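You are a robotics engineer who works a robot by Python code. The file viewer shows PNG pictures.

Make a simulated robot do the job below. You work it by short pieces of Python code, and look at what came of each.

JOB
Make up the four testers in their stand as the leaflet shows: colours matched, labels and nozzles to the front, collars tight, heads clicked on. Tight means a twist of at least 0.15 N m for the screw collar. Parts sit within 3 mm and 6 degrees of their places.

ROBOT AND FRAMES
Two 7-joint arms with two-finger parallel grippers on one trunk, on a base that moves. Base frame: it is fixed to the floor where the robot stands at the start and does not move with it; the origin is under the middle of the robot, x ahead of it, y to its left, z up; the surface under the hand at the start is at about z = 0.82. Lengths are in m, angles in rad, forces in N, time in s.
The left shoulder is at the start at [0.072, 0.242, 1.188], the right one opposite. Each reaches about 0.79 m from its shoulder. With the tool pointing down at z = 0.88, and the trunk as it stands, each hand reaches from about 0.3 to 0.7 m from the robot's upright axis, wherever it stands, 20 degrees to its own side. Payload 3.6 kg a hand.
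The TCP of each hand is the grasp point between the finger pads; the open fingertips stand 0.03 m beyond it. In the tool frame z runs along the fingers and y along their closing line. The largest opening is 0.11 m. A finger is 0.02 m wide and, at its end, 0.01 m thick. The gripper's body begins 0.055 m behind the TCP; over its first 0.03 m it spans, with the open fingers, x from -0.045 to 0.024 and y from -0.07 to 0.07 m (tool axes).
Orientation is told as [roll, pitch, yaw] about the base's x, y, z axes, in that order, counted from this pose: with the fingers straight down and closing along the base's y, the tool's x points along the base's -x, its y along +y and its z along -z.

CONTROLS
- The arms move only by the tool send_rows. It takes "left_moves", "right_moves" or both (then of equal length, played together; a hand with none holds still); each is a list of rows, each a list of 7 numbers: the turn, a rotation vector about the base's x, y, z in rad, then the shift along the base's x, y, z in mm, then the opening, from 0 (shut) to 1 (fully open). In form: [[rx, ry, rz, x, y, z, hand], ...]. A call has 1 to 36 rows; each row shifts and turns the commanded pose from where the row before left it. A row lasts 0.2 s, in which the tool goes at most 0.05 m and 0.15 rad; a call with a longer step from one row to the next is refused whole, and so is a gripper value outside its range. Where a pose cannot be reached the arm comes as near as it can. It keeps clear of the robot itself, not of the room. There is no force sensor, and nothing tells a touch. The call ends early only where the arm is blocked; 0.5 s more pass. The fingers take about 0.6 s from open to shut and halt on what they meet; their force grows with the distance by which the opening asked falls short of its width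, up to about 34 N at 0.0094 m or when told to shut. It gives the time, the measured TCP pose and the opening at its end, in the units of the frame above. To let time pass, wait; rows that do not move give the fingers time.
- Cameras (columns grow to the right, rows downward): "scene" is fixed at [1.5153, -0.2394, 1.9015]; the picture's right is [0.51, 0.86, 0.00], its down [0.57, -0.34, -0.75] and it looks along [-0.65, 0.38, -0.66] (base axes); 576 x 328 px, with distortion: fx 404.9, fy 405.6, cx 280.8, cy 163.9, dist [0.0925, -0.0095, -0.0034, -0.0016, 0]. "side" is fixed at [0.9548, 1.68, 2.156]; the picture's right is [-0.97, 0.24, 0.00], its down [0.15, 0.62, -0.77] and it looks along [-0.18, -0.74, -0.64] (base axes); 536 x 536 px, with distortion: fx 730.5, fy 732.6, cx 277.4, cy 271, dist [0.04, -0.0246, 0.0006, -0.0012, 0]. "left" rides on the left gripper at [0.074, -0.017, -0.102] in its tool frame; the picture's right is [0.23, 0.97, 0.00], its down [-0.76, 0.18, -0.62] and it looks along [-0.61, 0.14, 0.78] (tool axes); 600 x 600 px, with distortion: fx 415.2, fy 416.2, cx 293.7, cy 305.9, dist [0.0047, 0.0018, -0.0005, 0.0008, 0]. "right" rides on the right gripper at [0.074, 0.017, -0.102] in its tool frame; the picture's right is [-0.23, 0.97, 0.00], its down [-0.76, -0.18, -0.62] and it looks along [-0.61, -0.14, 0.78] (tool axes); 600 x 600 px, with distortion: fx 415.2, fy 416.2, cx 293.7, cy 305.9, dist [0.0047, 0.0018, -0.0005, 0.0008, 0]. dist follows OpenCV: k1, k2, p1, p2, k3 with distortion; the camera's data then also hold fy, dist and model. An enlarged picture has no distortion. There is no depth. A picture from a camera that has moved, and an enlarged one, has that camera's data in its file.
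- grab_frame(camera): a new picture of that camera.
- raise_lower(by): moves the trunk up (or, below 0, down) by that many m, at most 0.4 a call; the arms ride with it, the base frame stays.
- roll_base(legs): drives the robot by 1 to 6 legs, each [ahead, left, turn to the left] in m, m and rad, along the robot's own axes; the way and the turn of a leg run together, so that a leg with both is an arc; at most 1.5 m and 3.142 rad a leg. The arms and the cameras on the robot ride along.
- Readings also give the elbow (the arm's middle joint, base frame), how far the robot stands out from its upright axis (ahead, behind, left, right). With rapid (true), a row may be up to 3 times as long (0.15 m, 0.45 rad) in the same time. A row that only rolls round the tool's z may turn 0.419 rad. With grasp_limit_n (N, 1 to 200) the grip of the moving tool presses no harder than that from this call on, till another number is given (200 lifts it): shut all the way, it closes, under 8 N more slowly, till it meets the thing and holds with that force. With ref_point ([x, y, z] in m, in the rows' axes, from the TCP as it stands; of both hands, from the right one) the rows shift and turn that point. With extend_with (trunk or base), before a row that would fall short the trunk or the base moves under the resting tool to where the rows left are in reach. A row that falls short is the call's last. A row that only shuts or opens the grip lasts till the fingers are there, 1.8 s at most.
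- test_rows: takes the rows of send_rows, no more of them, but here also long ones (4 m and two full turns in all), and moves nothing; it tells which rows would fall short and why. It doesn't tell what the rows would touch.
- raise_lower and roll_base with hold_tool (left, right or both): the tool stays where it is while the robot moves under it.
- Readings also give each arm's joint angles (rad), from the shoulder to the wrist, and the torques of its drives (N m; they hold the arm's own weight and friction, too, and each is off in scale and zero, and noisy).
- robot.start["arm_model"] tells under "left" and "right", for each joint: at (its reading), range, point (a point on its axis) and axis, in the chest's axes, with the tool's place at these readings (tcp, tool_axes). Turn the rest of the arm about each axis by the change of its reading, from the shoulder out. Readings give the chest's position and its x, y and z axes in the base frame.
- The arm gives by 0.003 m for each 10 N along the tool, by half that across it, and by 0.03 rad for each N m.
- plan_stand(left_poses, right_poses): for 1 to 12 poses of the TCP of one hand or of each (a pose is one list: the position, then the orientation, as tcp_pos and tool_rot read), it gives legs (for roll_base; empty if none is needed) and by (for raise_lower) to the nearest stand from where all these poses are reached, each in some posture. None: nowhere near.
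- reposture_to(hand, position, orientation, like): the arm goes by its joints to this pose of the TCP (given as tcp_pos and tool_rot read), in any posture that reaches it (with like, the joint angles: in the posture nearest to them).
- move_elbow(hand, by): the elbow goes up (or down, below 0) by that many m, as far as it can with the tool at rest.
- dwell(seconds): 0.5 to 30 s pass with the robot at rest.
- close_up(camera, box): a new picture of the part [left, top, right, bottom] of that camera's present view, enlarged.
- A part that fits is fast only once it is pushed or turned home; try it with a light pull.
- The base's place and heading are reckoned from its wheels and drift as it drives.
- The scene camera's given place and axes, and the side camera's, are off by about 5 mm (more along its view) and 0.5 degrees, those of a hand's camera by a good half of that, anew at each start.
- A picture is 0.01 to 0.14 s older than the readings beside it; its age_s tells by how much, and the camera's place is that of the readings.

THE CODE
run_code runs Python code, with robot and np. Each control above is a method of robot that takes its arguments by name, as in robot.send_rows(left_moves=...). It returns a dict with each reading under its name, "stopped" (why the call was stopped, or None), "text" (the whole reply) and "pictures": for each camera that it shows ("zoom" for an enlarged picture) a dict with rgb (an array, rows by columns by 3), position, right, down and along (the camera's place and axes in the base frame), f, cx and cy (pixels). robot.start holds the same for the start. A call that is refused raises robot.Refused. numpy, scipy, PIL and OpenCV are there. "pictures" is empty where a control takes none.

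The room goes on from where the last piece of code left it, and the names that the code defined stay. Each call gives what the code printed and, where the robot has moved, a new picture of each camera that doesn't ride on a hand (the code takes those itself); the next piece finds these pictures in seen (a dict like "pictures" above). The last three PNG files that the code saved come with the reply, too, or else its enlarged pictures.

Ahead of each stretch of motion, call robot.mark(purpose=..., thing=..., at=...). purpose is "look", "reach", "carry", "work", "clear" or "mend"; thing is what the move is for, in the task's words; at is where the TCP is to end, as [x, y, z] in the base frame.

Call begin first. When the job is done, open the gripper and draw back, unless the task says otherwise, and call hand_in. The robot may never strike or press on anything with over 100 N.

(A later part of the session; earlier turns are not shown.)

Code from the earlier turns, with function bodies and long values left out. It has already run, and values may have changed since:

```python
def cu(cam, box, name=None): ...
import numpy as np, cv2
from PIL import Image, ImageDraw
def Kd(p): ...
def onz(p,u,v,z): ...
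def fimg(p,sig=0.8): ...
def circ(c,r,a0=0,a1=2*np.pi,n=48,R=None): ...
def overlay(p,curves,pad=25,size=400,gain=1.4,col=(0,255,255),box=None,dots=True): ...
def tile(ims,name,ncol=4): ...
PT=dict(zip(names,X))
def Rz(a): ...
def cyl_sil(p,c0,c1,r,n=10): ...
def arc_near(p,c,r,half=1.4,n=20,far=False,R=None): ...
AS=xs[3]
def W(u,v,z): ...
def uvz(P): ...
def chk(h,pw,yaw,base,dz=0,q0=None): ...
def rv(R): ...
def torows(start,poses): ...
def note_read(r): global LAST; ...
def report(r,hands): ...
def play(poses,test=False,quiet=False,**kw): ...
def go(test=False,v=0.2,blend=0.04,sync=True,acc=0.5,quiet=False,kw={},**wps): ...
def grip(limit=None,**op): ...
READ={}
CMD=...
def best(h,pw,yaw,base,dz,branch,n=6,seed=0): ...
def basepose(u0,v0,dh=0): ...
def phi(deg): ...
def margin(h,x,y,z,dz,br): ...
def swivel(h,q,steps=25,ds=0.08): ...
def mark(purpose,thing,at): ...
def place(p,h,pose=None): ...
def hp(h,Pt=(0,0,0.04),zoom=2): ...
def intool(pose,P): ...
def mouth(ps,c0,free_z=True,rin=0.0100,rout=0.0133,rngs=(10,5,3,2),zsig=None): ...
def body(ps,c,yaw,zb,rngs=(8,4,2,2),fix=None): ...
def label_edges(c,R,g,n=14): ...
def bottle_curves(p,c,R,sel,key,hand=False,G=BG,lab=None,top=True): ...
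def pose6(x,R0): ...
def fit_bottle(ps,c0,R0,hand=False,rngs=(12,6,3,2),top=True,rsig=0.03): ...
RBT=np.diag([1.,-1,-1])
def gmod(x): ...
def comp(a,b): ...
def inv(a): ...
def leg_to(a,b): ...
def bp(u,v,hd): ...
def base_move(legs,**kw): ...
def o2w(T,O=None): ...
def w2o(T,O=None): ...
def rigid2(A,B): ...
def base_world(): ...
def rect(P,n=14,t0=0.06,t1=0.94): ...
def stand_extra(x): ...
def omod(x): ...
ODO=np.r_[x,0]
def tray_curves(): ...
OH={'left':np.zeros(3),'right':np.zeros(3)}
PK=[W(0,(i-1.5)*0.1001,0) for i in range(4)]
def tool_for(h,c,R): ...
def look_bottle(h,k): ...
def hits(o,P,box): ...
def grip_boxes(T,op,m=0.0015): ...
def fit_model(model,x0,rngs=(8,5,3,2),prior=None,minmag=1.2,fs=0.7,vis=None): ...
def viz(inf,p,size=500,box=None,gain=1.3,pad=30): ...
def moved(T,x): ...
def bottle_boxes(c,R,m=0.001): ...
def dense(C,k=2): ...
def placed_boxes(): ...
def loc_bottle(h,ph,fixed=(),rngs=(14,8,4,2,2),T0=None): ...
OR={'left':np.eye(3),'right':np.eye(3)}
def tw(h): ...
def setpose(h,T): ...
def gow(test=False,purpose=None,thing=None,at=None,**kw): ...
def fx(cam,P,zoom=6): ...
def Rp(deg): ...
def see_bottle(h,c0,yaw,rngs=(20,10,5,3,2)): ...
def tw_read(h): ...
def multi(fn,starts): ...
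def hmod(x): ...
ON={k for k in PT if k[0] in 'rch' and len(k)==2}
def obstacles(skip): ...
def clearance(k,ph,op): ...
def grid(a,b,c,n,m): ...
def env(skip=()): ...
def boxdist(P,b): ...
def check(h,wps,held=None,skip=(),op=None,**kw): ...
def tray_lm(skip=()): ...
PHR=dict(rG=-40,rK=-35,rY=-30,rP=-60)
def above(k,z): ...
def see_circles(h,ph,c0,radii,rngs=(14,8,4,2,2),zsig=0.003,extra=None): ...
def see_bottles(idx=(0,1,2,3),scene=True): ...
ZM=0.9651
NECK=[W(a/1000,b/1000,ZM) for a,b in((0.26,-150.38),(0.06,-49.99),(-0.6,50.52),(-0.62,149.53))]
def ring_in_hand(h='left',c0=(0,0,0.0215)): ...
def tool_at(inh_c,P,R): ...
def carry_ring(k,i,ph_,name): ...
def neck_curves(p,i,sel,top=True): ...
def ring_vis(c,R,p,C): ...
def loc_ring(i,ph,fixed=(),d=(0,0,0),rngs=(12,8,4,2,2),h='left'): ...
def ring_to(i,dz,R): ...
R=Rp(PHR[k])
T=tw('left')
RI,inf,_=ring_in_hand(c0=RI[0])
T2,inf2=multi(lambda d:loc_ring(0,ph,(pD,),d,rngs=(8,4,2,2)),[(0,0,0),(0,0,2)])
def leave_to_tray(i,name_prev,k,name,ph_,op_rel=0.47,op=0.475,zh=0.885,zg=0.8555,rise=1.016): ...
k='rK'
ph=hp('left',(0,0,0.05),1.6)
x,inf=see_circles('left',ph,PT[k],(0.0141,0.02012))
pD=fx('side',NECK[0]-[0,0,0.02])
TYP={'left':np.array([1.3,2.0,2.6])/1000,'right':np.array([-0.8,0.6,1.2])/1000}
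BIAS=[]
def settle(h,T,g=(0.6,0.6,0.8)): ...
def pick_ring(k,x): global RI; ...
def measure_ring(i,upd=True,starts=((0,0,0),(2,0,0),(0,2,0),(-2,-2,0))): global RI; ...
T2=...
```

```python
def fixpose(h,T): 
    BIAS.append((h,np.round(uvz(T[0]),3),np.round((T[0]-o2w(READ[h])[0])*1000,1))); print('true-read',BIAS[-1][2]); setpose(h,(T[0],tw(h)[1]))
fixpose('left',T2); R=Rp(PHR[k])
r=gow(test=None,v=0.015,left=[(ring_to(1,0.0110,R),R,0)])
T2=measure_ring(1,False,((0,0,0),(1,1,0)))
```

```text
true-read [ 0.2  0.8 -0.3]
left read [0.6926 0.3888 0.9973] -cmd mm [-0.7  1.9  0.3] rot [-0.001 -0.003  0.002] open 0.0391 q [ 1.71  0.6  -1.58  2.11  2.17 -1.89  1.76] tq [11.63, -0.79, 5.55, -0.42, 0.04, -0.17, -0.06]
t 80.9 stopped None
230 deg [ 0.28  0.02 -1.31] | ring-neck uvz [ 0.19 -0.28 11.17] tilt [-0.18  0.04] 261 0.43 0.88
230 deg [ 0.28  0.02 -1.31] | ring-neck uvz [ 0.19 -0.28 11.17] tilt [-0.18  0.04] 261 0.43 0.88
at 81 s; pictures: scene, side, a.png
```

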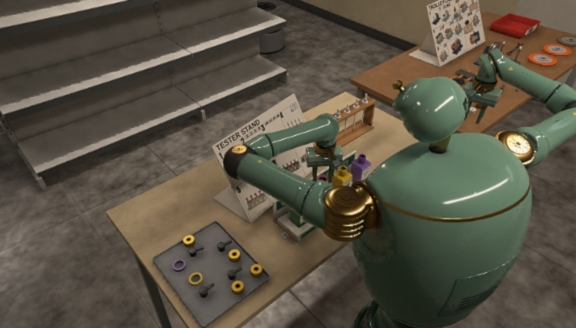

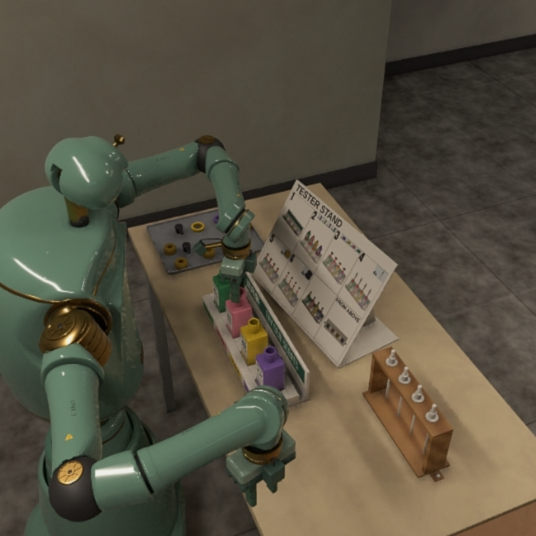

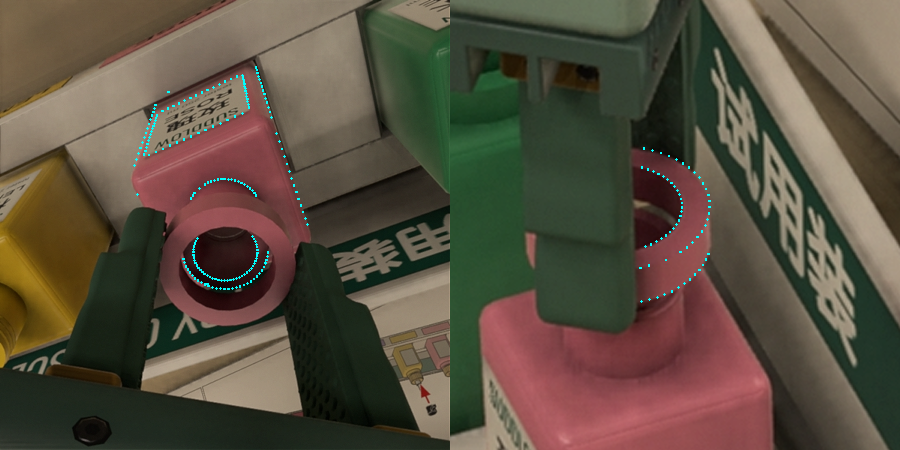

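```python
def lower_ring(i,R):
    global RI
    c0=RI[0].copy()
    gow(test=None,v=0.015,left=[(ring_to(i,0.0045,R),R,0)])
    T2=measure_ring(i,True,((0,0,0),(0,0,2))); c,_=comp(T2,RI); dz=c[2]-NECK[i][2]
    if dz>0.0078 or np.linalg.norm(RI[0]-c0)>0.0012: print('NOT STARTED'); return False
    T=tw('left'); setpose('left',(T[0]+(T2[0]-T[0])*[0.6,0.6,1],T[1]))
    gow(test=None,v=0.03,left=[(ring_to(i,-0.0172,R),R,0)])
    T2=measure_ring(i,False,((0,0,0),(0,0,2))); c,_=comp(T2,RI); return c[2]-NECK[i][2]<-0.014
fixpose('left',T2); ok=lower_ring(1,R); print(ok)
```

```text
true-read [ 0.4  0.2 -0.5]
left read [0.6941 0.3886 0.9892] -cmd mm [ 1.   1.4 -1.2] rot [ 0.001 -0.005  0.004] open 0.0391 q [ 1.7   0.6  -1.59  2.11  2.15 -1.88  1.76] tq [11.26, -0.45, 5.57, -0.23, -0.02, -0.17, -0.04]
t 81.8 stopped None
ring in hand [-0.59  0.03 20.54] [-0.37  0.22] 131 0.38 0.85
220 deg [ 0.33 -0.02 -1.25] | ring-neck uvz [ 1.08 -0.28  4.46] tilt [-0.11 -0.04] 244 0.36 0.9
220 deg [ 0.33 -0.02 -1.25] | ring-neck uvz [ 1.08 -0.28  4.47] tilt [-0.11 -0.04] 244 0.36 0.9
left read [0.6935 0.389  0.9689] -cmd mm [1.1 1.7 0.2] rot [-0.001 -0.002  0.002] open 0.0391 q [ 1.62  0.6  -1.58  2.11  2.08 -1.88  1.76] tq [11.36, -0.23, 5.25, 0.31, -0.01, -0.13, -0.03]
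t 83.0 stopped None
236 deg [ 0.28  0.11 -1.18] | ring-neck uvz [  0.18  -0.18 -17.25] tilt [-0.13  0.1 ] 288 0.4 0.82
236 deg [ 0.28  0.11 -1.18] | ring-neck uvz [  0.18  -0.18 -17.25] tilt [-0.13  0.1 ] 288 0.4 0.82
True
at 83 s; pictures: scene, side, a.png
```

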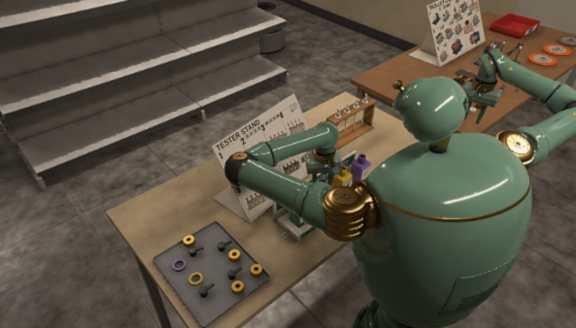

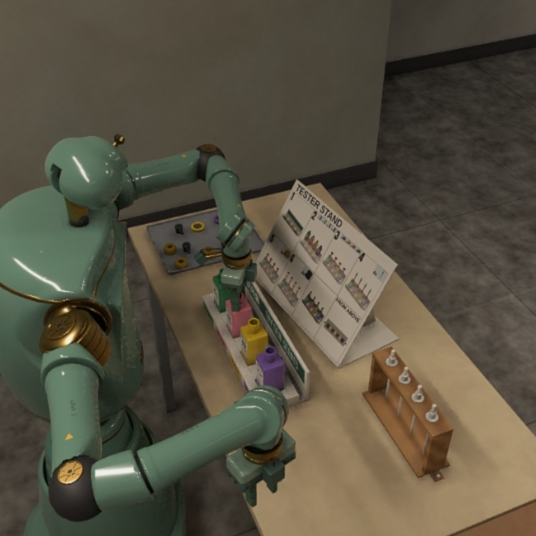

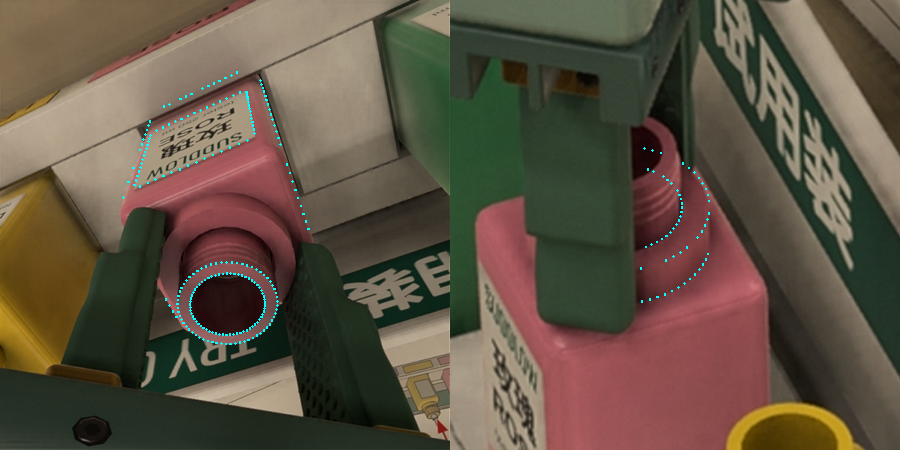

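```python
OR['left']=np.eye(3)
def carry_ring(k,i,ph_,name):
    T=tw('left'); R=Rp(ph_); OH['left']=OHS['stand'].copy(); T=tw('left'); hv=tool_at(RI[0],NECK[i]+[0,0,0.0145],R)
    wl=[(T[0]+[0,0,0.05],T[1],0,0.12),(W(-0.02,-0.30,1.022),R,0),(hv+[0,0,0.022],R,0),(hv,R,0,0.05)]
    check('left',wl,held=(np.array([0,0,0.025]),[0.02,0.02,0.005]),op=0.04,blend=[0.03,0.05,0.015])
    return gow(purpose='carry',thing=name,at=hv-[0,0,0.031],blend=[0.03,0.05,0.015],left=wl)
OHS={'stand':OH['left'].copy(),'tray':np.array([2.2,3.9,2.0])/1000}; print(OHS)
def ring_cycle(iprev,nprev,k,i,name,php):
    OHS['stand']=OH['left'].copy()
    r=leave_to_tray(iprev,nprev,k,name,PHR[k])
    if r is None or r['stopped']: return None
    ph=hp('left',(0,0,0.05),1.6); x,inf=see_circles('left',ph,PT[k],(0.0141,0.02012),rngs=(20,12,6,3,2))
    if inf['inl']<0.85 or inf['n']<100 or np.linalg.norm(x-PT[k])>0.008: tile([viz(inf,ph,600,(0,0,600,600))],'a'); print('LOOK'); return None
    if not pick_ring(k,x): print('GRIP?'); return None
    r=carry_ring(k,i,php,name)
    if r is None: return None
    return measure_ring(i)
T2=ring_cycle(1,'pink ring','rY',2,'yellow ring',-30)
```

```text
{'stand': array([ 0.0005,  0.0021, -0.0003]), 'tray': array([0.0022, 0.0039, 0.002 ])}
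left read [0.6931 0.3891 0.9686] -cmd mm [ 0.7  1.8 -0.1] rot [-0.002 -0.004  0.002] open 0.0521 q [ 1.62  0.6  -1.58  2.1   2.08 -1.88  1.76] tq [11.27, -0.88, 5.28, 0.16, 0.02, -0.15, 0.01]
t 83.6 stopped None
clear mm left {'board': (44, 0), 'b0': (19, 20), 'b2': (39, 0)}
TEST 18 rows: every row is in reach
left read [ 0.7634 -0.0881  0.8829] -cmd mm [ 2.3  0.9 -2.4] rot [ 0.001 -0.    -0.003] open 0.0521 q [ 1.48  1.76 -1.76  1.77  1.92 -1.36  0.14] tq [3.25, 2.13, 5.53, -0.2, -0.06, -0.23, 0.06]
t 87.7 stopped None
seen-expected mm [-2.07  1.03  0.92] 128 0.21 1.0
true-read [0.2 0.4 1.2] OH [2.  1.8 2.8]
left read [ 0.7612 -0.086   0.8539] -cmd mm [1.6 2.8 1.2] rot [-0.001  0.    -0.003] open 0.0521 q [ 1.44  1.71 -1.82  1.72  1.87 -1.24  0.11] tq [2.71, 1.62, 4.51, -0.34, 0.02, -0.09, 0.03]
t 88.9 stopped None
left read [ 0.7607 -0.0861  0.854 ] -cmd mm [1.1 2.7 1.3] rot [-0.001  0.    -0.003] open 0.0386 q [ 1.44  1.71 -1.81  1.72  1.87 -1.24  0.11] tq [1.94, 2.34, 3.9, -0.3, -0.04, -0.3, -0.08]
t 89.9 stopped None
ring in hand [ 0.36  0.06 20.37] [-0.19  0.17] 130 0.42 0.89
clear mm left {'b0': (27, 39), 'b1': (27, 46), 'b2': (5, 59)}
TEST 21 rows: every row is in reach
left read [0.6676 0.4883 1.0013] -cmd mm [0.5 3.2 1.1] rot [-0.002 -0.002 -0.003] open 0.0385 q [ 1.72  0.26 -1.58  1.8   2.19 -1.9   1.9 ] tq [13.05, -0.25, 5.97, -0.36, 0.03, -0.22, -0.05]
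t 94.6 stopped None
ring in hand [ 0.47  0.04 19.98] [0.11 0.5 ] 130 0.44 0.85
221 deg [-0.01  0.22 -0.38] | ring-neck uvz [ 0.96  1.34 16.35] tilt [-0.13 -0.27] 263 0.45 0.84
220 deg [-0.01  0.22 -0.38] | ring-neck uvz [ 0.96  1.33 16.34] tilt [-0.13 -0.27] 262 0.45 0.84
220 deg [-0.01  0.22 -0.38] | ring-neck uvz [ 0.96  1.33 16.34] tilt [-0.13 -0.27] 262 0.45 0.84
220 deg [-0.    0.22 -0.38] | ring-neck uvz [ 0.96  1.33 16.34] tilt [-0.13 -0.27] 262 0.45 0.84
at 95 s; pictures: scene, side, a.png
```

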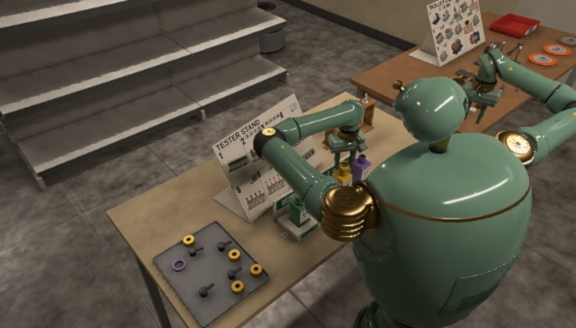

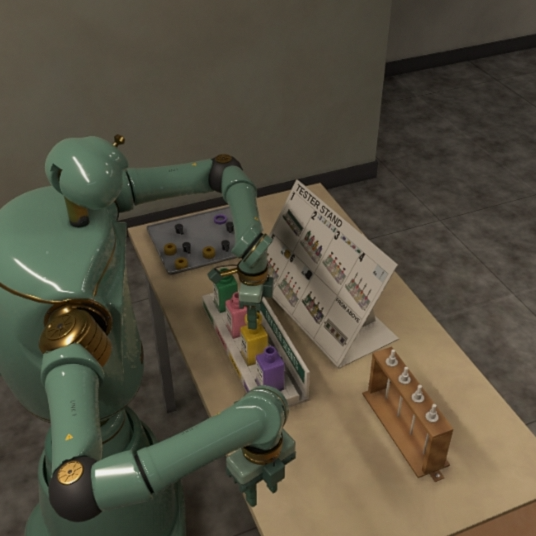

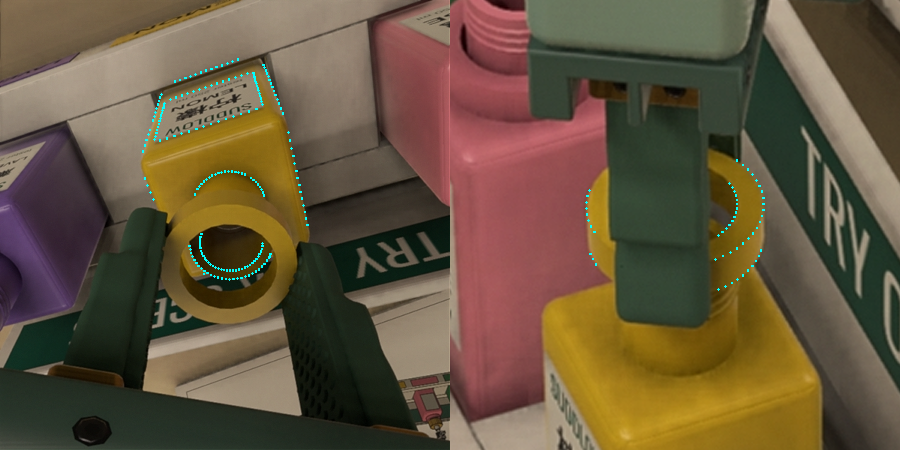

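```python
def finish_ring(i,php,T2):
    R=Rp(php); fixpose('left',T2)
    gow(test=None,v=0.015,left=[(ring_to(i,0.0115,R),R,0)])
    T2=measure_ring(i,False,((0,0,0),(1,1,0))); fixpose('left',T2); c,_=comp(T2,RI); e=np.linalg.norm((c-NECK[i])[:2])
    if e>0.0009:
        gow(test=None,v=0.015,left=[(ring_to(i,0.0108,R),R,0)])
        T2=measure_ring(i,False,((0,0,0),)); fixpose('left',T2)
    return lower_ring(i,R)
ok=finish_ring(2,-30,T2); print(ok)
```

```text
true-read [0.5 0.5 0.1]
left read [0.6666 0.4865 0.9961] -cmd mm [0.2 2.9 0.7] rot [-0.001  0.    -0.003] open 0.0385 q [ 1.71  0.27 -1.58  1.8   2.17 -1.9   1.9 ] tq [12.47, -0.3, 5.91, -0.04, -0.03, -0.15, 0.0]
t 95.2 stopped None
221 deg [-0.04  0.25 -0.36] | ring-neck uvz [-0.1  -0.47 10.98] tilt [-0.15 -0.24] 266 0.44 0.83
221 deg [-0.04  0.25 -0.36] | ring-neck uvz [-0.1  -0.47 10.98] tilt [-0.15 -0.24] 266 0.44 0.83
true-read [ 0.9  0.3 -0. ]
left read [0.667  0.485  0.9892] -cmd mm [0.7 0.9 0.3] rot [-0.001  0.    -0.003] open 0.0385 q [ 1.69  0.27 -1.58  1.8   2.15 -1.89  1.89] tq [12.06, -0.67, 5.88, -0.34, -0.05, -0.12, -0.09]
t 96.3 stopped None
ring in hand [ 0.5   0.   19.91] [-0.21  0.63] 130 0.36 0.85
240 deg [ 0.    0.17 -0.32] | ring-neck uvz [-0.95 -1.12  4.8 ] tilt [-0.47 -0.27] 273 0.34 0.88
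240 deg [ 0.    0.17 -0.32] | ring-neck uvz [-0.95 -1.12  4.8 ] tilt [-0.47 -0.27] 273 0.35 0.88
left read [0.6697 0.4862 0.968 ] -cmd mm [3.  1.4 1.1] rot [-0.001  0.    -0.003] open 0.0385 q [ 1.64  0.27 -1.59  1.8   2.1  -1.89  1.89] tq [12.74, -0.35, 5.82, 0.22, -0.04, -0.13, -0.04]
t 97.6 stopped None
249 deg [-0.01  0.24 -0.3 ] | ring-neck uvz [  0.37  -0.97 -16.67] tilt [-0.47 -0.2 ] 268 0.33 0.93
249 deg [-0.01  0.24 -0.3 ] | ring-neck uvz [  0.37  -0.97 -16.67] tilt [-0.47 -0.2 ] 268 0.33 0.93
True
at 98 s; pictures: scene, side, a.png
```

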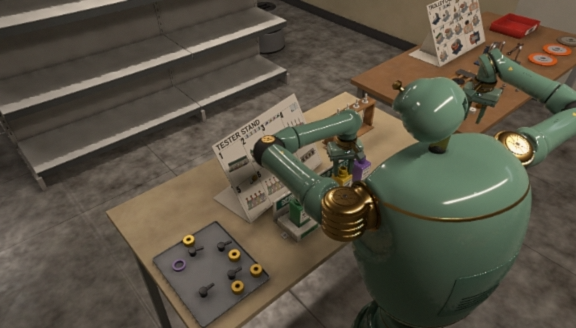

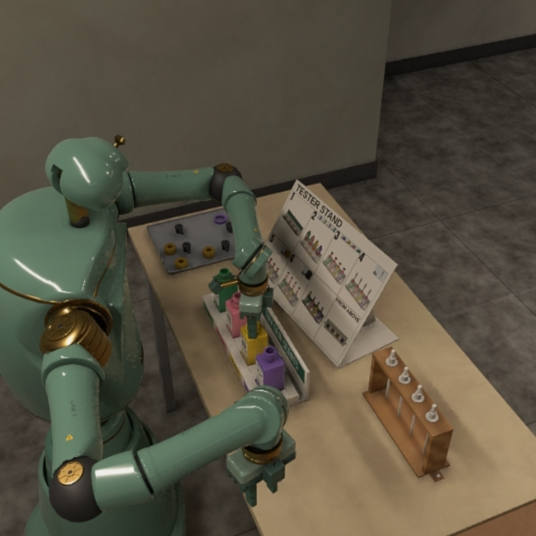

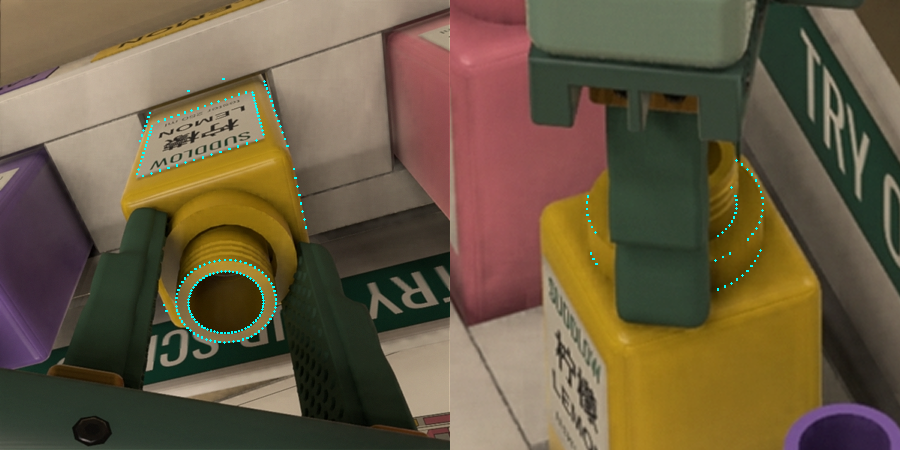

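```python
T2=ring_cycle(2,'yellow ring','rP',3,'purple ring',-50)
```

```text
left read [0.6691 0.4854 0.9678] -cmd mm [2.4 0.6 0.9] rot [-0.001  0.    -0.003] open 0.0514 q [ 1.64  0.27 -1.59  1.81  2.09 -1.88  1.89] tq [12.5, -0.59, 5.93, 0.02, 0.02, -0.19, -0.03]
t 98.1 stopped None
clear mm left {'board': (45, 0), 'b0': (19, 23), 'b1': (20, 16), 'b3': (36, 0)}
TEST 21 rows: every row is in reach
left read [ 0.6918 -0.1188  0.8859] -cmd mm [2.  0.8 1.8] rot [-0.002 -0.006 -0.002] open 0.0514 q [ 1.21  1.53 -1.43  1.42  2.02 -1.44 -0.48] tq [5.61, 4.19, 5.32, -0.78, -0.04, -0.15, -0.03]
t 102.8 stopped None
seen-expected mm [-1.98  2.21 -0.3 ] 127 0.31 0.99
true-read [ 0.7 -0.5 -0.6] OH [2.4 0.9 1.8]
left read [ 0.6888 -0.117   0.8542] -cmd mm [0.7 1.3 0.5] rot [-0.002 -0.006 -0.002] open 0.0514 q [ 1.16  1.48 -1.46  1.37  1.99 -1.34 -0.52] tq [6.04, 4.56, 5.01, -0.45, -0.09, -0.15, 0.04]
t 103.8 stopped None
left read [ 0.6909 -0.1163  0.8548] -cmd mm [2.8 2.  1.1] rot [-0.004 -0.005 -0.002] open 0.0385 q [ 1.15  1.48 -1.45  1.38  1.98 -1.34 -0.51] tq [5.93, 4.64, 4.92, -0.73, 0.01, -0.13, -0.07]
t 105.0 stopped None
ring in hand [ 0.59  0.04 20.28] [-0.27  0.08] 129 0.47 0.88
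clear mm left {'b0': (27, 35), 'b1': (27, 41), 'b2': (27, 48), 'b3': (5, 59)}
TEST 25 rows: every row is in reach
left read [0.6445 0.583  0.9984] -cmd mm [ 1.2  1.7 -0.6] rot [ 0.002 -0.003 -0.002] open 0.0385 q [ 1.63 -0.06 -1.47  1.4   2.15 -2.03  1.52] tq [12.85, -0.83, 5.5, 0.42, -0.05, -0.1, -0.01]
t 110.5 stopped None
ring in hand [ 0.54  0.04 20.13] [-0.45  0.28] 129 0.46 0.87
196 deg [0.58 0.25 0.23] | ring-neck uvz [ 0.21  0.8  13.13] tilt [0.11 0.31] 233 0.36 0.84
196 deg [0.58 0.25 0.23] | ring-neck uvz [ 0.21  0.8  13.13] tilt [0.11 0.31] 233 0.36 0.84
196 deg [0.58 0.25 0.23] | ring-neck uvz [ 0.21  0.8  13.13] tilt [0.11 0.31] 233 0.36 0.84
142 deg [ 0.47  0.03 -0.2 ] | ring-neck uvz [-0.61 -1.27 10.72] tilt [-0.03  0.12] 178 0.27 0.8
at 110 s; pictures: scene, side, a.png
```

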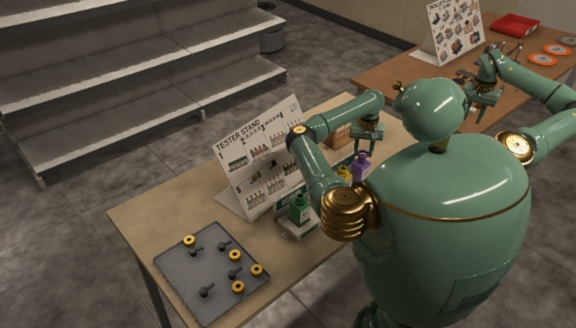

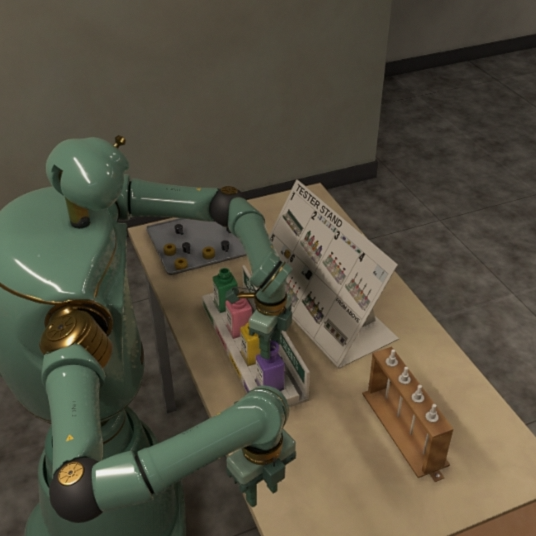

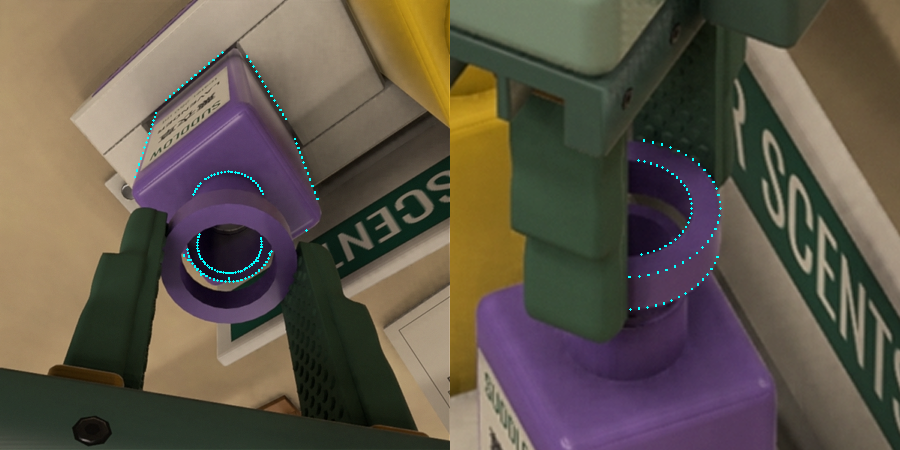

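```python
ok=finish_ring(3,-50,T2); print(ok)
```

```text
true-read [-0.3  1.3 -0. ]
left read [0.6441 0.5833 0.9968] -cmd mm [ 0.9  2.7 -0.5] rot [ 0.002 -0.003 -0.002] open 0.0385 q [ 1.63 -0.06 -1.47  1.39  2.15 -2.03  1.52] tq [12.99, -0.75, 5.62, 0.28, -0.05, -0.14, -0.05]
t 110.9 stopped None
212 deg [0.59 0.31 0.19] | ring-neck uvz [-0.13  0.02 11.96] tilt [0.13 0.37] 233 0.34 0.91
212 deg [0.58 0.31 0.19] | ring-neck uvz [-0.13  0.02 11.96] tilt [0.13 0.37] 233 0.34 0.91
true-read [-0.1  0.2  0.4]
left read [0.6448 0.5841 0.9892] -cmd mm [ 1.6  3.2 -0.7] rot [ 0.002 -0.003 -0.002] open 0.0385 q [ 1.61 -0.05 -1.48  1.4   2.13 -2.02  1.52] tq [12.79, -0.77, 5.51, 0.36, -0.06, -0.12, 0.04]
t 112.0 stopped None
ring in hand [ 0.57  0.06 20.06] [-0.3   0.29] 130 0.46 0.82
227 deg [0.53 0.19 0.34] | ring-neck uvz [ 0.22 -0.34  5.15] tilt [0.13 0.14] 239 0.35 0.95
227 deg [0.53 0.19 0.34] | ring-neck uvz [ 0.22 -0.34  5.15] tilt [0.13 0.14] 239 0.35 0.95
left read [0.6441 0.5844 0.9672] -cmd mm [ 1.1  3.3 -0.3] rot [ 0.002 -0.003 -0.002] open 0.0385 q [ 1.57 -0.05 -1.49  1.39  2.07 -1.99  1.49] tq [12.85, -1.1, 5.61, 0.63, -0.04, -0.12, 0.01]
t 113.2 stopped None
222 deg [0.47 0.1  0.48] | ring-neck uvz [  0.38   0.06 -16.67] tilt [0.06 0.07] 244 0.39 0.91
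222 deg [0.47 0.1  0.48] | ring-neck uvz [  0.38   0.06 -16.67] tilt [0.06 0.07] 244 0.39 0.91
True
at 113 s; pictures: scene, side, a.png
```

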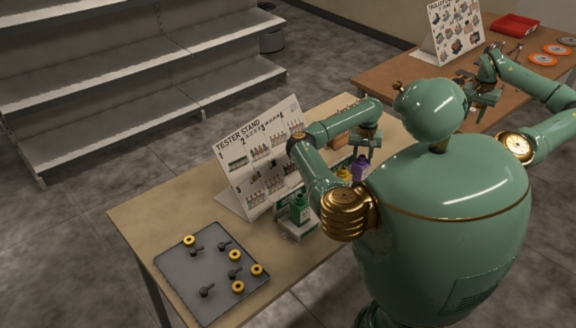

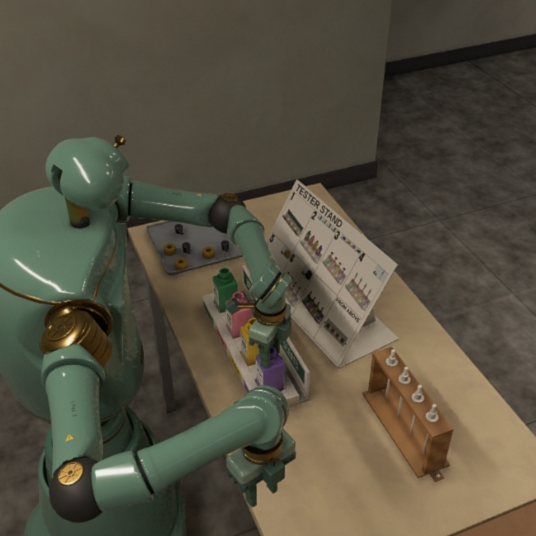

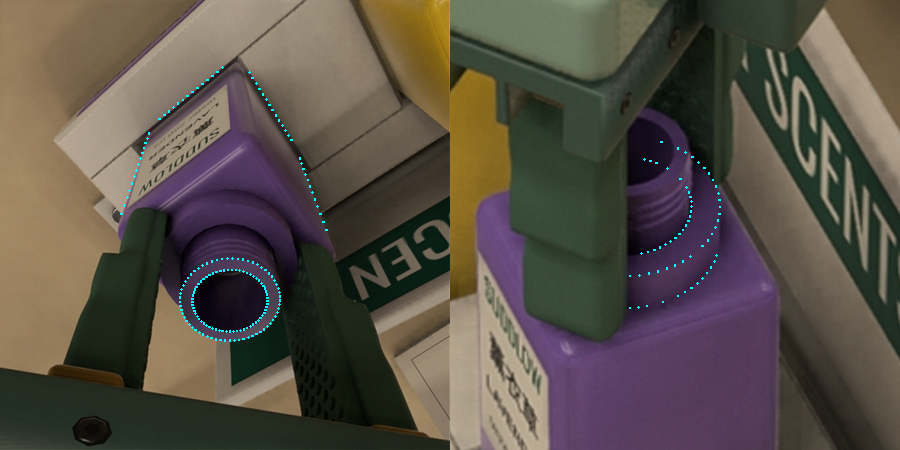

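```python
T=tw('left'); up=np.array([*T[0][:2],1.016]); park=W(-0.03,-0.42,1.02)
mark('clear','purple ring',w2o((park,np.eye(3)))[0]); grip(left=0.47)
wl=[(up,T[1],0.47,0.15),(W(-0.01,-0.2,1.018),Rp(-20),0.47),(park,Rp(0),0.45)]
check('left',wl,skip=(3,),blend=[0.015,0.05]); r=gow(blend=[0.015,0.05],left=wl)
qr=np.array(LAST['right_joint angles'])
for B in (bp(0.39,0.03,195),bp(0.38,0.04,196),bp(0.385,0.05,198)):
    s=''
    for nm,P in [('p4',above('p4',0.988)),('p4hi',above('p4',1.14)),('p1',above('p1',0.988)),('pk1',PK[0]+[0,0,1.0]),('pk1hi',PK[0]+[0,0,1.14]),('pk4',PK[3]+[0,0,1.0]),('pk4hi',PK[3]+[0,0,1.14])]:
        q,e,m=chk('right',P,phi(-45),B,0,np.array([1.8,0.6,-1.7,1.5,-1.9,1.8,-1.5])); s+=' %s e%.3f m%.2f(j%d) q7 %.1f |'%(nm,e,m.min(),m.argmin()+1,q[6])
    print(s)
N2,ims=see_bottles(); pD=fx('side',W(0,0,0.93),3); tile([Image.fromarray(pD['rgb'])],'a')
```

```text
left read [0.6456 0.5829 0.9676] -cmd mm [2.6 1.8 0.1] rot [ 0.    -0.001 -0.002] open 0.0525 q [ 1.57 -0.06 -1.49  1.39  2.07 -1.99  1.49] tq [13.08, -1.72, 5.32, 0.47, 0.05, -0.16, 0.01]
t 113.7 stopped None
clear mm left {'board': (38, 0), 'b0': (22, 29), 'b1': (22, 21), 'b2': (21, 13)}
TEST 18 rows: every row is in reach
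left read [0.7516 0.0222 1.0174] -cmd mm [ 2.1  1.8 -2.1] rot [ 0.008 -0.001 -0.001] open 0.0502 q [ 1.63  1.76 -1.44  2.15  2.26 -1.96  1.3 ] tq [3.15, 0.05, 5.54, -0.2, -0.07, -0.28, 0.04]
t 117.8 stopped None
 p4 e0.000 m0.30(j7) q7 -2.7 | p4hi e0.000 m0.03(j7) q7 -3.0 | p1 e0.000 m0.72(j3) q7 -2.3 | pk1 e0.000 m0.39(j2) q7 -1.1 | pk1hi e0.000 m0.39(j2) q7 -1.3 | pk4 e0.000 m0.13(j4) q7 -1.3 | pk4hi e0.000 m0.26(j4) q7 -1.5 |
 p4 e0.000 m0.35(j7) q7 -2.6 | p4hi e0.000 m0.09(j7) q7 -2.9 | p1 e0.000 m0.74(j3) q7 -2.2 | pk1 e0.000 m0.38(j2) q7 -1.0 | pk1hi e0.000 m0.38(j2) q7 -1.3 | pk4 e0.000 m0.09(j4) q7 -1.2 | pk4hi e0.000 m0.23(j4) q7 -1.4 |
 p4 e0.000 m0.37(j7) q7 -2.6 | p4hi e0.000 m0.10(j7) q7 -2.9 | p1 e0.000 m0.74(j3) q7 -2.2 | pk1 e0.000 m0.39(j2) q7 -1.0 | pk1hi e0.000 m0.39(j2) q7 -1.3 | pk4 e0.000 m0.09(j4) q7 -1.2 | pk4hi e0.000 m0.23(j4) q7 -1.4 |
0 [   0.05 -148.85  966.  ] 1.0 (array([  -0.29, -149.91,  965.06]), 0.99)
1 [  0.7  -48.54 966.  ] 0.98 (array([  0.36, -49.5 , 965.09]), 0.98)
2 [ -0.26  51.32 966.  ] 1.0 (array([ -0.57,  50.49, 965.14]), 0.99)
3 [ -0.36 150.33 966.  ] 0.97 (array([ -0.68, 149.53, 965.1 ]), 0.96)
at 118 s; pictures: scene, side, a.png
```

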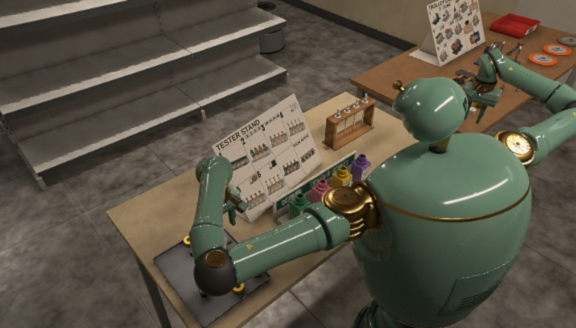

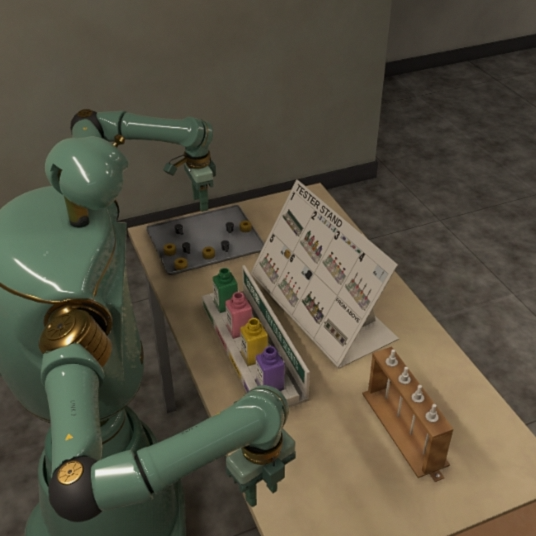

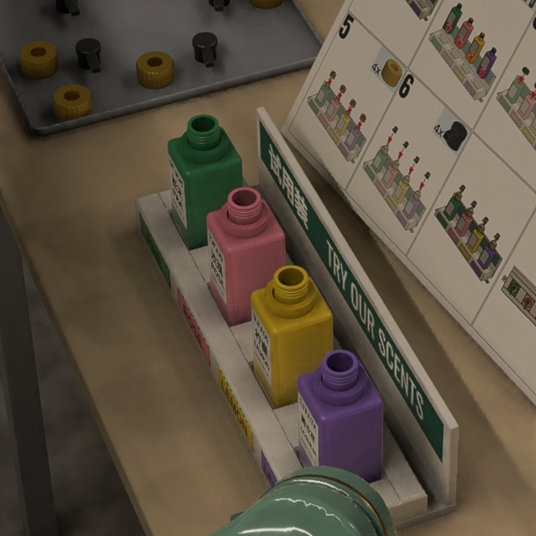

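```python
NECK=[W(a/1000,b/1000,ZM) for a,b in((-0.29,-149.91),(0.36,-49.5),(-0.57,50.49),(-0.68,149.53))]
def base_to(b,purpose,thing,at):
    a=base_world(); lg=leg_to(a,b); print(lg); mark(purpose,thing,w2o((np.array(at),np.eye(3)))[0])
    e={h:(READ[h][0]-CMD[h][0]) for h in CMD}
    r=base_move([lg]); return r
r=base_to(bp(0.393,0.027,194),'reach','first pump',above('p1',0.988))
pr=cu('right',[0,0,600,600]); pl=cu('left',[0,0,600,600])
def pump_curves(p,c,R=np.eye(3),tube=False,boss=True):
    """c: centre of the flange's top face"""
    z=lambda a:c+R@[0,0,a]
    out=[circ(z(0),0.0131,n=48,R=R),circ(z(0.0354),0.0036,n=24,R=R)]+cyl_sil(p,z(0.018),z(0.033),0.0041)
    if boss: out+=cyl_sil(p,z(0.002),z(0.0135),0.0069)+[arc_near(p,z(0),0.0069,1.3,R=R),arc_near(p,z(0.0147),0.0069,1.4,R=R)]
    if tube: out+=cyl_sil(p,z(-0.05),z(-0.12),0.0025,n=24)
    return out
PF={j:np.array([*PT['p%d'%j][:2],0.9559]) for j in range(1,5)}
q=place(pr,'right',o2w(READ['right'])); q2=place(pl,'left',o2w(READ['left']))
tile([overlay(q,sum([pump_curves(q,PF[j]) for j in PF],[]),size=600,box=(0,0,600,600)),overlay(q2,tray_lm(),size=600,box=(0,0,600,600))],'a')
```

```text
[0.009406615195716797, -0.0829304574384249, 0.5226259124565082]
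base [ 1.058   0.5627 -2.636 ] uv [0.3492 0.0793] hd -160.56156534072323 [0.444, 0.322, 0.616, 0.612]
left read [ 1.0028 -0.0037  1.0158] -cmd mm [-8.1 -1.1 -3.7] rot [ 0.005  0.002 -0.01 ] open 0.0502 q [ 1.63  1.76 -1.44  2.15  2.26 -1.96  1.3 ] tq [3.16, -0.14, 5.62, -0.69, 0.05, -0.25, 0.04]
right read [0.487  0.8075 1.0608] -cmd mm [-0.4  2.2  2.2] rot [ 0.003 -0.004 -0.015] open 0.0338 q [ 2.08  1.55 -1.75  1.87 -2.27  2.18 -2.54] tq [7.56, -4.79, 7.42, -1.31, -0.16, -0.02, -0.02]
t 119.7 stopped None
at 120 s; pictures: scene, side, a.png
```

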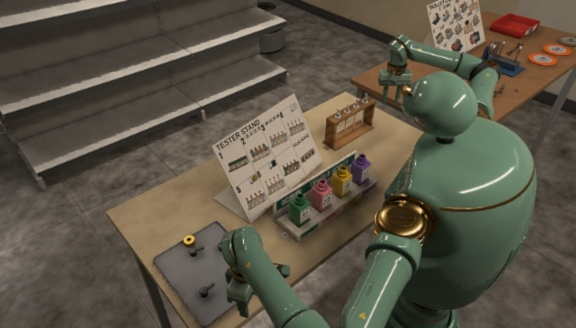

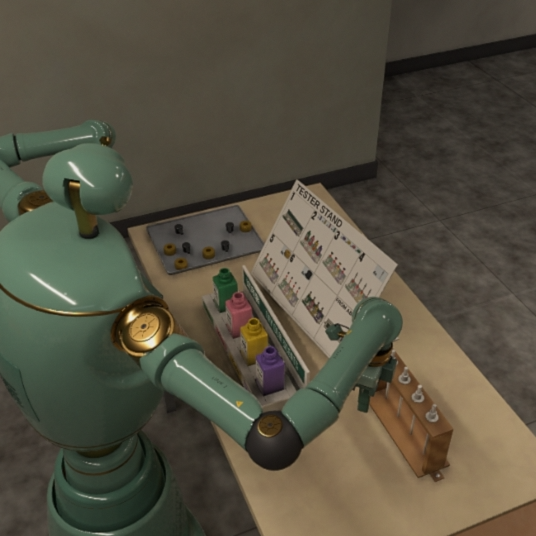

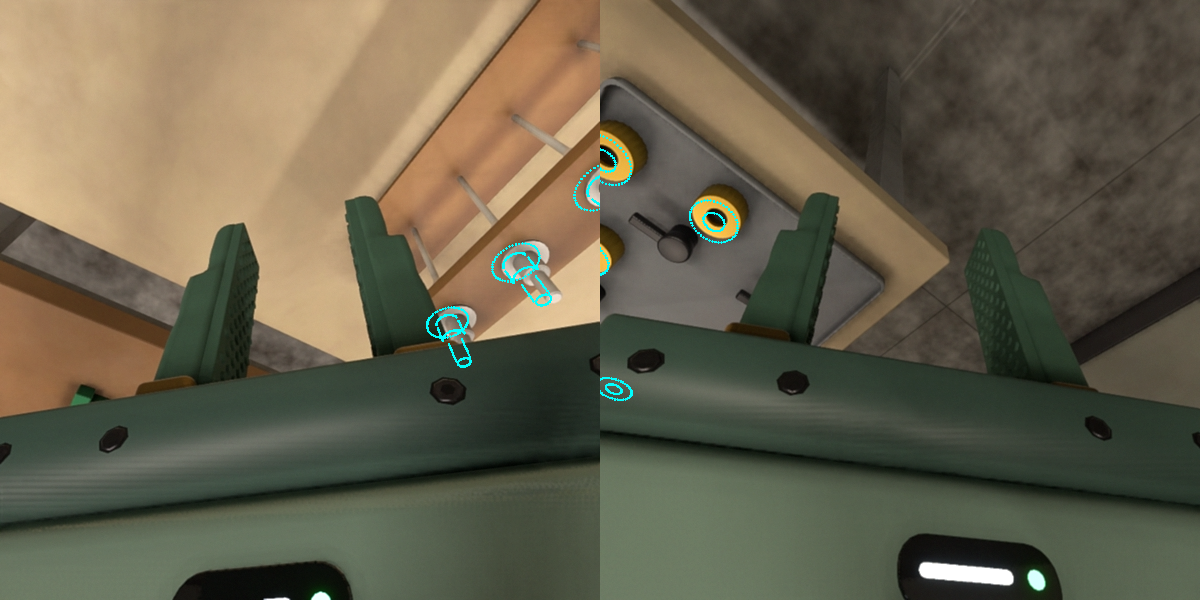

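```python
for h,e in(('left',np.array([2.1,1.8,-2.1])),('right',np.array([1.6,1.2,1.3]))):
    CMD[h]=(np.r_[(READ[h][0]-Rz(0.52)@e/1000)[:2],CMD[h][0][2]],Rz(-0.0095)@CMD[h][1],CMD[h][2])
pr=cu('right',[340,120,600,380]); pl=cu('left',[0,60,260,320]); fimg(pr); fimg(pl)
def refit_odo(pl,pr,curvesR,starts):
    def one(d):
        def mod(x):
            O=np.r_[x[:3],0]; out=[]
            T=o2w(READ['left'],O); q=place(pl,'left',(T[0]+[0,0,x[3]],T[1])); gb=grip_boxes(T,LAST['left_opening']); out+=[(q,C,gb) for C in tray_lm()]
            T=o2w(READ['right'],O); q=place(pr,'right',(T[0]+[0,0,x[4]],T[1])); gb=grip_boxes(T,LAST['right_opening']); out+=[(q,C,gb) for C in curvesR(q)]
            return out
        x,inf=fit_model(mod,np.r_[ODO[:3]+d,0,0],rngs=(30,16,8,4,2,2),prior=lambda x:x[3:]/0.001); print(x,inf['n'],inf['med'],inf['inl']); return x,inf
    return multi(one,starts)
x,inf=refit_odo(pl,pr,lambda q:sum([pump_curves(q,PF[j]) for j in(2,3,4)],[]),[np.zeros(3),np.array([-0.004,0,0])])
tile([viz(inf,pr,450,(0,0,600,600)),viz(inf,pl,450,(0,0,600,600))],'a')
```

```text
226 [ 0.0127  0.0484 -0.085   0.0002  0.0033] 305 0.54 0.74
159 [ 0.0126  0.0479 -0.0843  0.0002  0.0087] 212 0.65 0.75
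at 120 s; pictures: a.png
```

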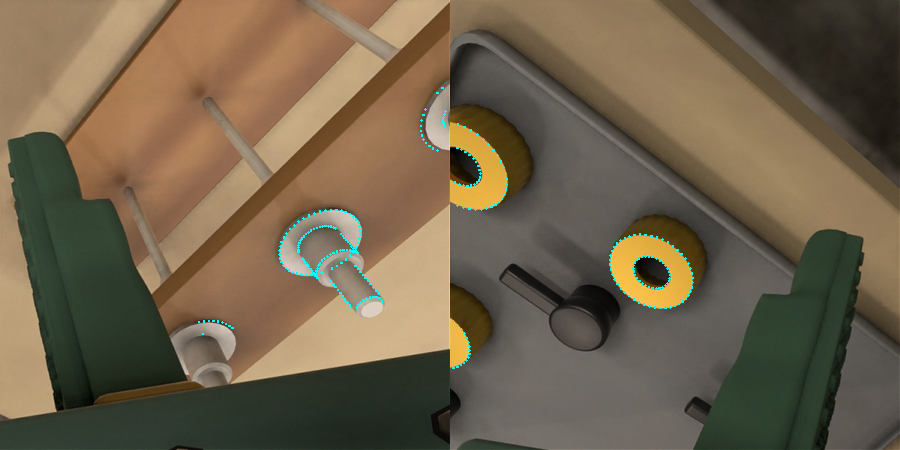

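```python
O1=np.r_[x[:3],0]
q=place(pr,'right',o2w(READ['right'],O1)); P=onz(q,496,412,0.9913); print('p3 top seen',(P-PT['p3'])*1000)
A=[w2o((P,np.eye(3)),O1)[0],w2o((PT['c4'],np.eye(3)),O1)[0]]; ODO=rigid2(A,[PT['p3'],PT['c4']]); print(ODO)
def refit_odo(pl,pr,curvesR,rngs):
    def mod(x):
        O=np.r_[x[:3],0]; out=[]
        T=o2w(READ['left'],O); q=place(pl,'left',(T[0]+[0,0,x[3]],T[1])); gb=grip_boxes(T,LAST['left_opening']); out+=[(q,C,gb) for C in tray_lm()]
        T=o2w(READ['right'],O); q=place(pr,'right',(T[0]+x[4:7],T[1])); gb=grip_boxes(T,LAST['right_opening']); out+=[(q,C,gb) for C in curvesR(q)]
        return out
    x,inf=fit_model(mod,np.r_[ODO[:3],0,0,0,0],rngs=rngs,prior=lambda x:x[3:]/0.001); print(x,inf['n'],inf['med'],inf['inl']); return x,inf
x,inf=refit_odo(pl,pr,lambda q:sum([pump_curves(q,PF[j]) for j in(2,3,4)],[]),(10,6,4,2,2))
tile([viz(inf,pr,600,(200,200,600,600)),viz(inf,pl,450,(0,0,600,600))],'a')
```

```text
p3 top seen [ 2.0383 -0.2487  0.015 ]
[ 0.0123  0.0474 -0.0831  0.    ]
[ 0.0133  0.0435 -0.0792  0.0013 -0.0002  0.0028 -0.0012] 302 0.27 0.94
at 120 s; pictures: a.png
```

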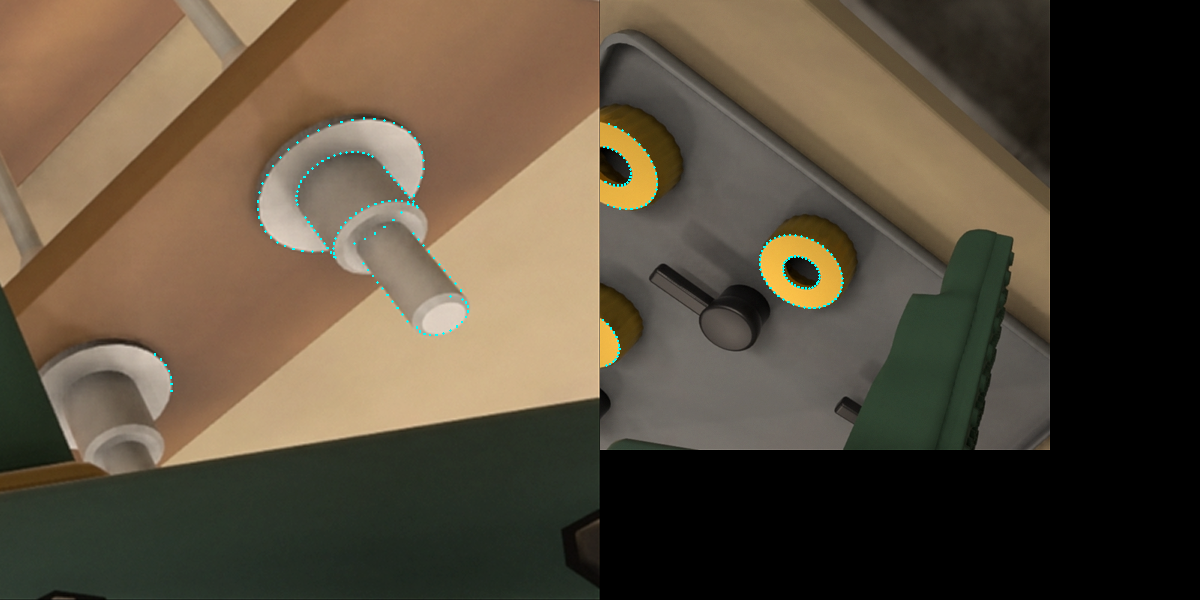

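```python
ODO=np.r_[x[:3],0]; a=base_world(); print(uvz([*a[:2],0]),np.degrees(a[2]-AS))
T=o2w(READ['right']); OR['right']=np.eye(3); setpose('right',(T[0]+x[4:7],o2w(CMD['right'])[1])); print(OH)
PHP={1:-60,2:-65,3:-72,4:-78}
j=1; R=Rp(PHP[j])
wr=[(above('p1',1.055),R,0.3),(above('p1',1.029),R,0.3,0.06)]
check('right',wr+[(above('p1',0.988),R,0.3)],skip=('p1',),blend=0.015)
r=gow(purpose='reach',thing='first pump',at=above('p1',0.988),blend=0.015,right=wr)
def see_pump(j,rngs=(20,10,5,3,2)):
    T=tw('right'); ph=hp('right',intool(T,PF[j]+[0,0,0.015]),3); q=place(ph,'right',T); gb=grip_boxes(T,LAST['right_opening'])
    def one(d):
        def mod(x):
            occ=gb+[(x+[0,0,0.0075],np.eye(3),[0.0048,0.0048,0.0074]),(x+[0,0,0.025],np.eye(3),[0.0028,0.0028,0.0098])]
            return [(q,C,occ) for C in pump_curves(q,x)]
        x,inf=fit_model(mod,PF[j]+np.array(d)/1000,rngs=rngs,prior=lambda x:[(x[2]-PF[j][2])/0.003]); print('seen-expected',np.round((x-PF[j])*1000,2),inf['n'],inf['med'],inf['inl']); return x,inf
    x,inf=multi(one,[(0,0,0),(2,0,0),(-2,0,0),(0,2,0),(0,-2,0)]); return x,inf,ph
x,inf,ph=see_pump(1); tile([viz(inf,ph,500,(0,0,600,600))],'a')
```

```text
[0.396  0.0289 0.    ] -165.0977017337336
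{'left': array([0.0012, 0.0025, 0.0005]), 'right': array([0.0007, 0.0045, 0.001 ])}
clear mm right {'rack': (4, 59), 'p2': (30, 54)}
TEST 9 rows: every row is in reach
right read [0.3803 0.6481 1.0316] -cmd mm [-0.1  3.3  3.6] rot [ 0.002 -0.008 -0.002] open 0.0338 q [ 1.84  0.95 -1.68  1.32 -2.13  1.94 -2.1 ] tq [15.1, -0.96, 6.95, -1.38, -0.23, 0.0, 0.02]
t 121.8 stopped None
104 seen-expected [-0.2  -0.74 -2.6 ] 132 0.61 0.79
104 seen-expected [-0.2  -0.74 -2.61] 132 0.61 0.79
104 seen-expected [-0.2  -0.74 -2.6 ] 132 0.61 0.79
40 seen-expected [ -4.31   9.17 -19.54] 83 1.0 0.48
104 seen-expected [-0.2  -0.74 -2.6 ] 132 0.61 0.79
at 122 s; pictures: scene, side, a.png
```

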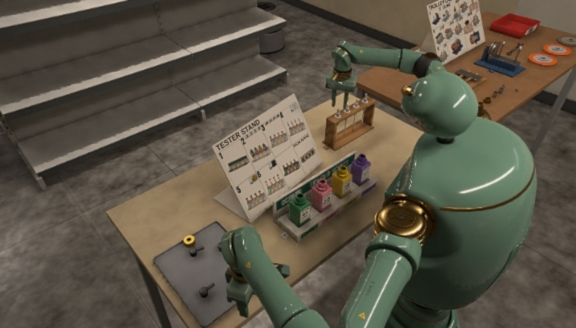

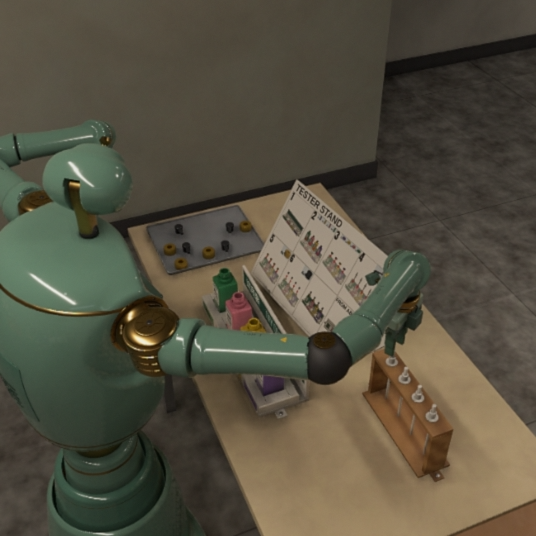

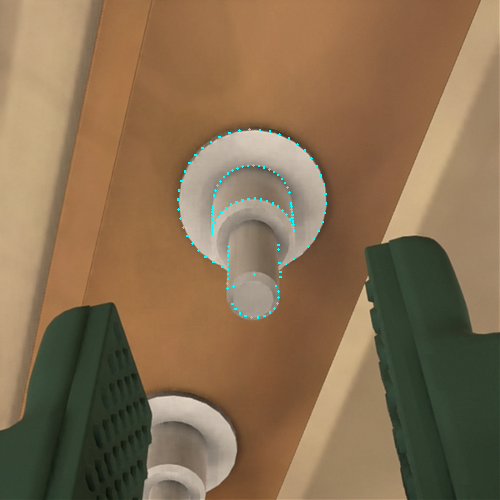

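```python
TYP['right']=np.array([-0.3,2.0,2.2])/1000
def pump_in_hand(c0=(0,0,0.032),tube=False):
    ph=hp('right',(0,0,0.03 if not tube else 0.06),2.2); q=place(ph,'right'); gb=grip_boxes((np.zeros(3),np.eye(3)),LAST['right_opening'],0.001)
    def mod(x):
        c,R=pose6([*x,0],RBT); occ=gb+[(c+R@[0,0,0.0075],R,[0.0048,0.0048,0.0074]),(c+R@[0,0,0.025],R,[0.0028,0.0028,0.0098])]
        return [(q,C,occ) for C in pump_curves(q,c,R,tube)]
    x,inf=fit_model(mod,[*c0,0,0],rngs=(16,8,5,3,2),prior=lambda x:x[3:]/0.02); print('pump in hand',np.round(x[:3]*1000,2),np.round(np.degrees(x[3:]),2),inf['n'],inf['med'],inf['inl'])
    return pose6([*x,0],RBT),inf,ph
def pick_pump(j,x):
    R=Rp(PHP[j]); T=tw('right'); settle('right',(T[0]-(x-PF[j]),T[1]))
    gow(test=None,v=0.06,blend=0.005,right=[(above('p%d'%j,1.018),R,0.3),(above('p%d'%j,0.9880),R,0.25)])
    r=grip(limit=16,right=0); return r
r=pick_pump(1,x)
PI,inf,ph=pump_in_hand(); tile([viz(inf,ph,500,(0,0,600,600))],'a')
```

```text
true-read [0.7 2.  0. ] OH [0.7 4.5 2.5]
right read [0.3836 0.647  0.9881] -cmd mm [3.2 2.2 2.6] rot [-0.002 -0.006 -0.002] open 0.0279 q [ 1.74  0.96 -1.66  1.34 -2.11  1.83 -2.03] tq [14.39, -1.02, 6.73, -1.34, -0.09, -0.02, -0.02]
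t 124.2 stopped None
right read [0.3835 0.6469 0.9877] -cmd mm [3.1 2.1 2.2] rot [-0.001 -0.008 -0.002] open 0.0129 q [ 1.74  0.95 -1.66  1.34 -2.11  1.84 -2.03] tq [14.92, 0.09, 6.95, -0.99, -0.14, 0.1, -0.11]
t 125.3 stopped None
pump in hand [-1.97 -0.24 30.54] [ 0.35 -1.21] 58 0.53 0.76
at 125 s; pictures: scene, side, a.png
```

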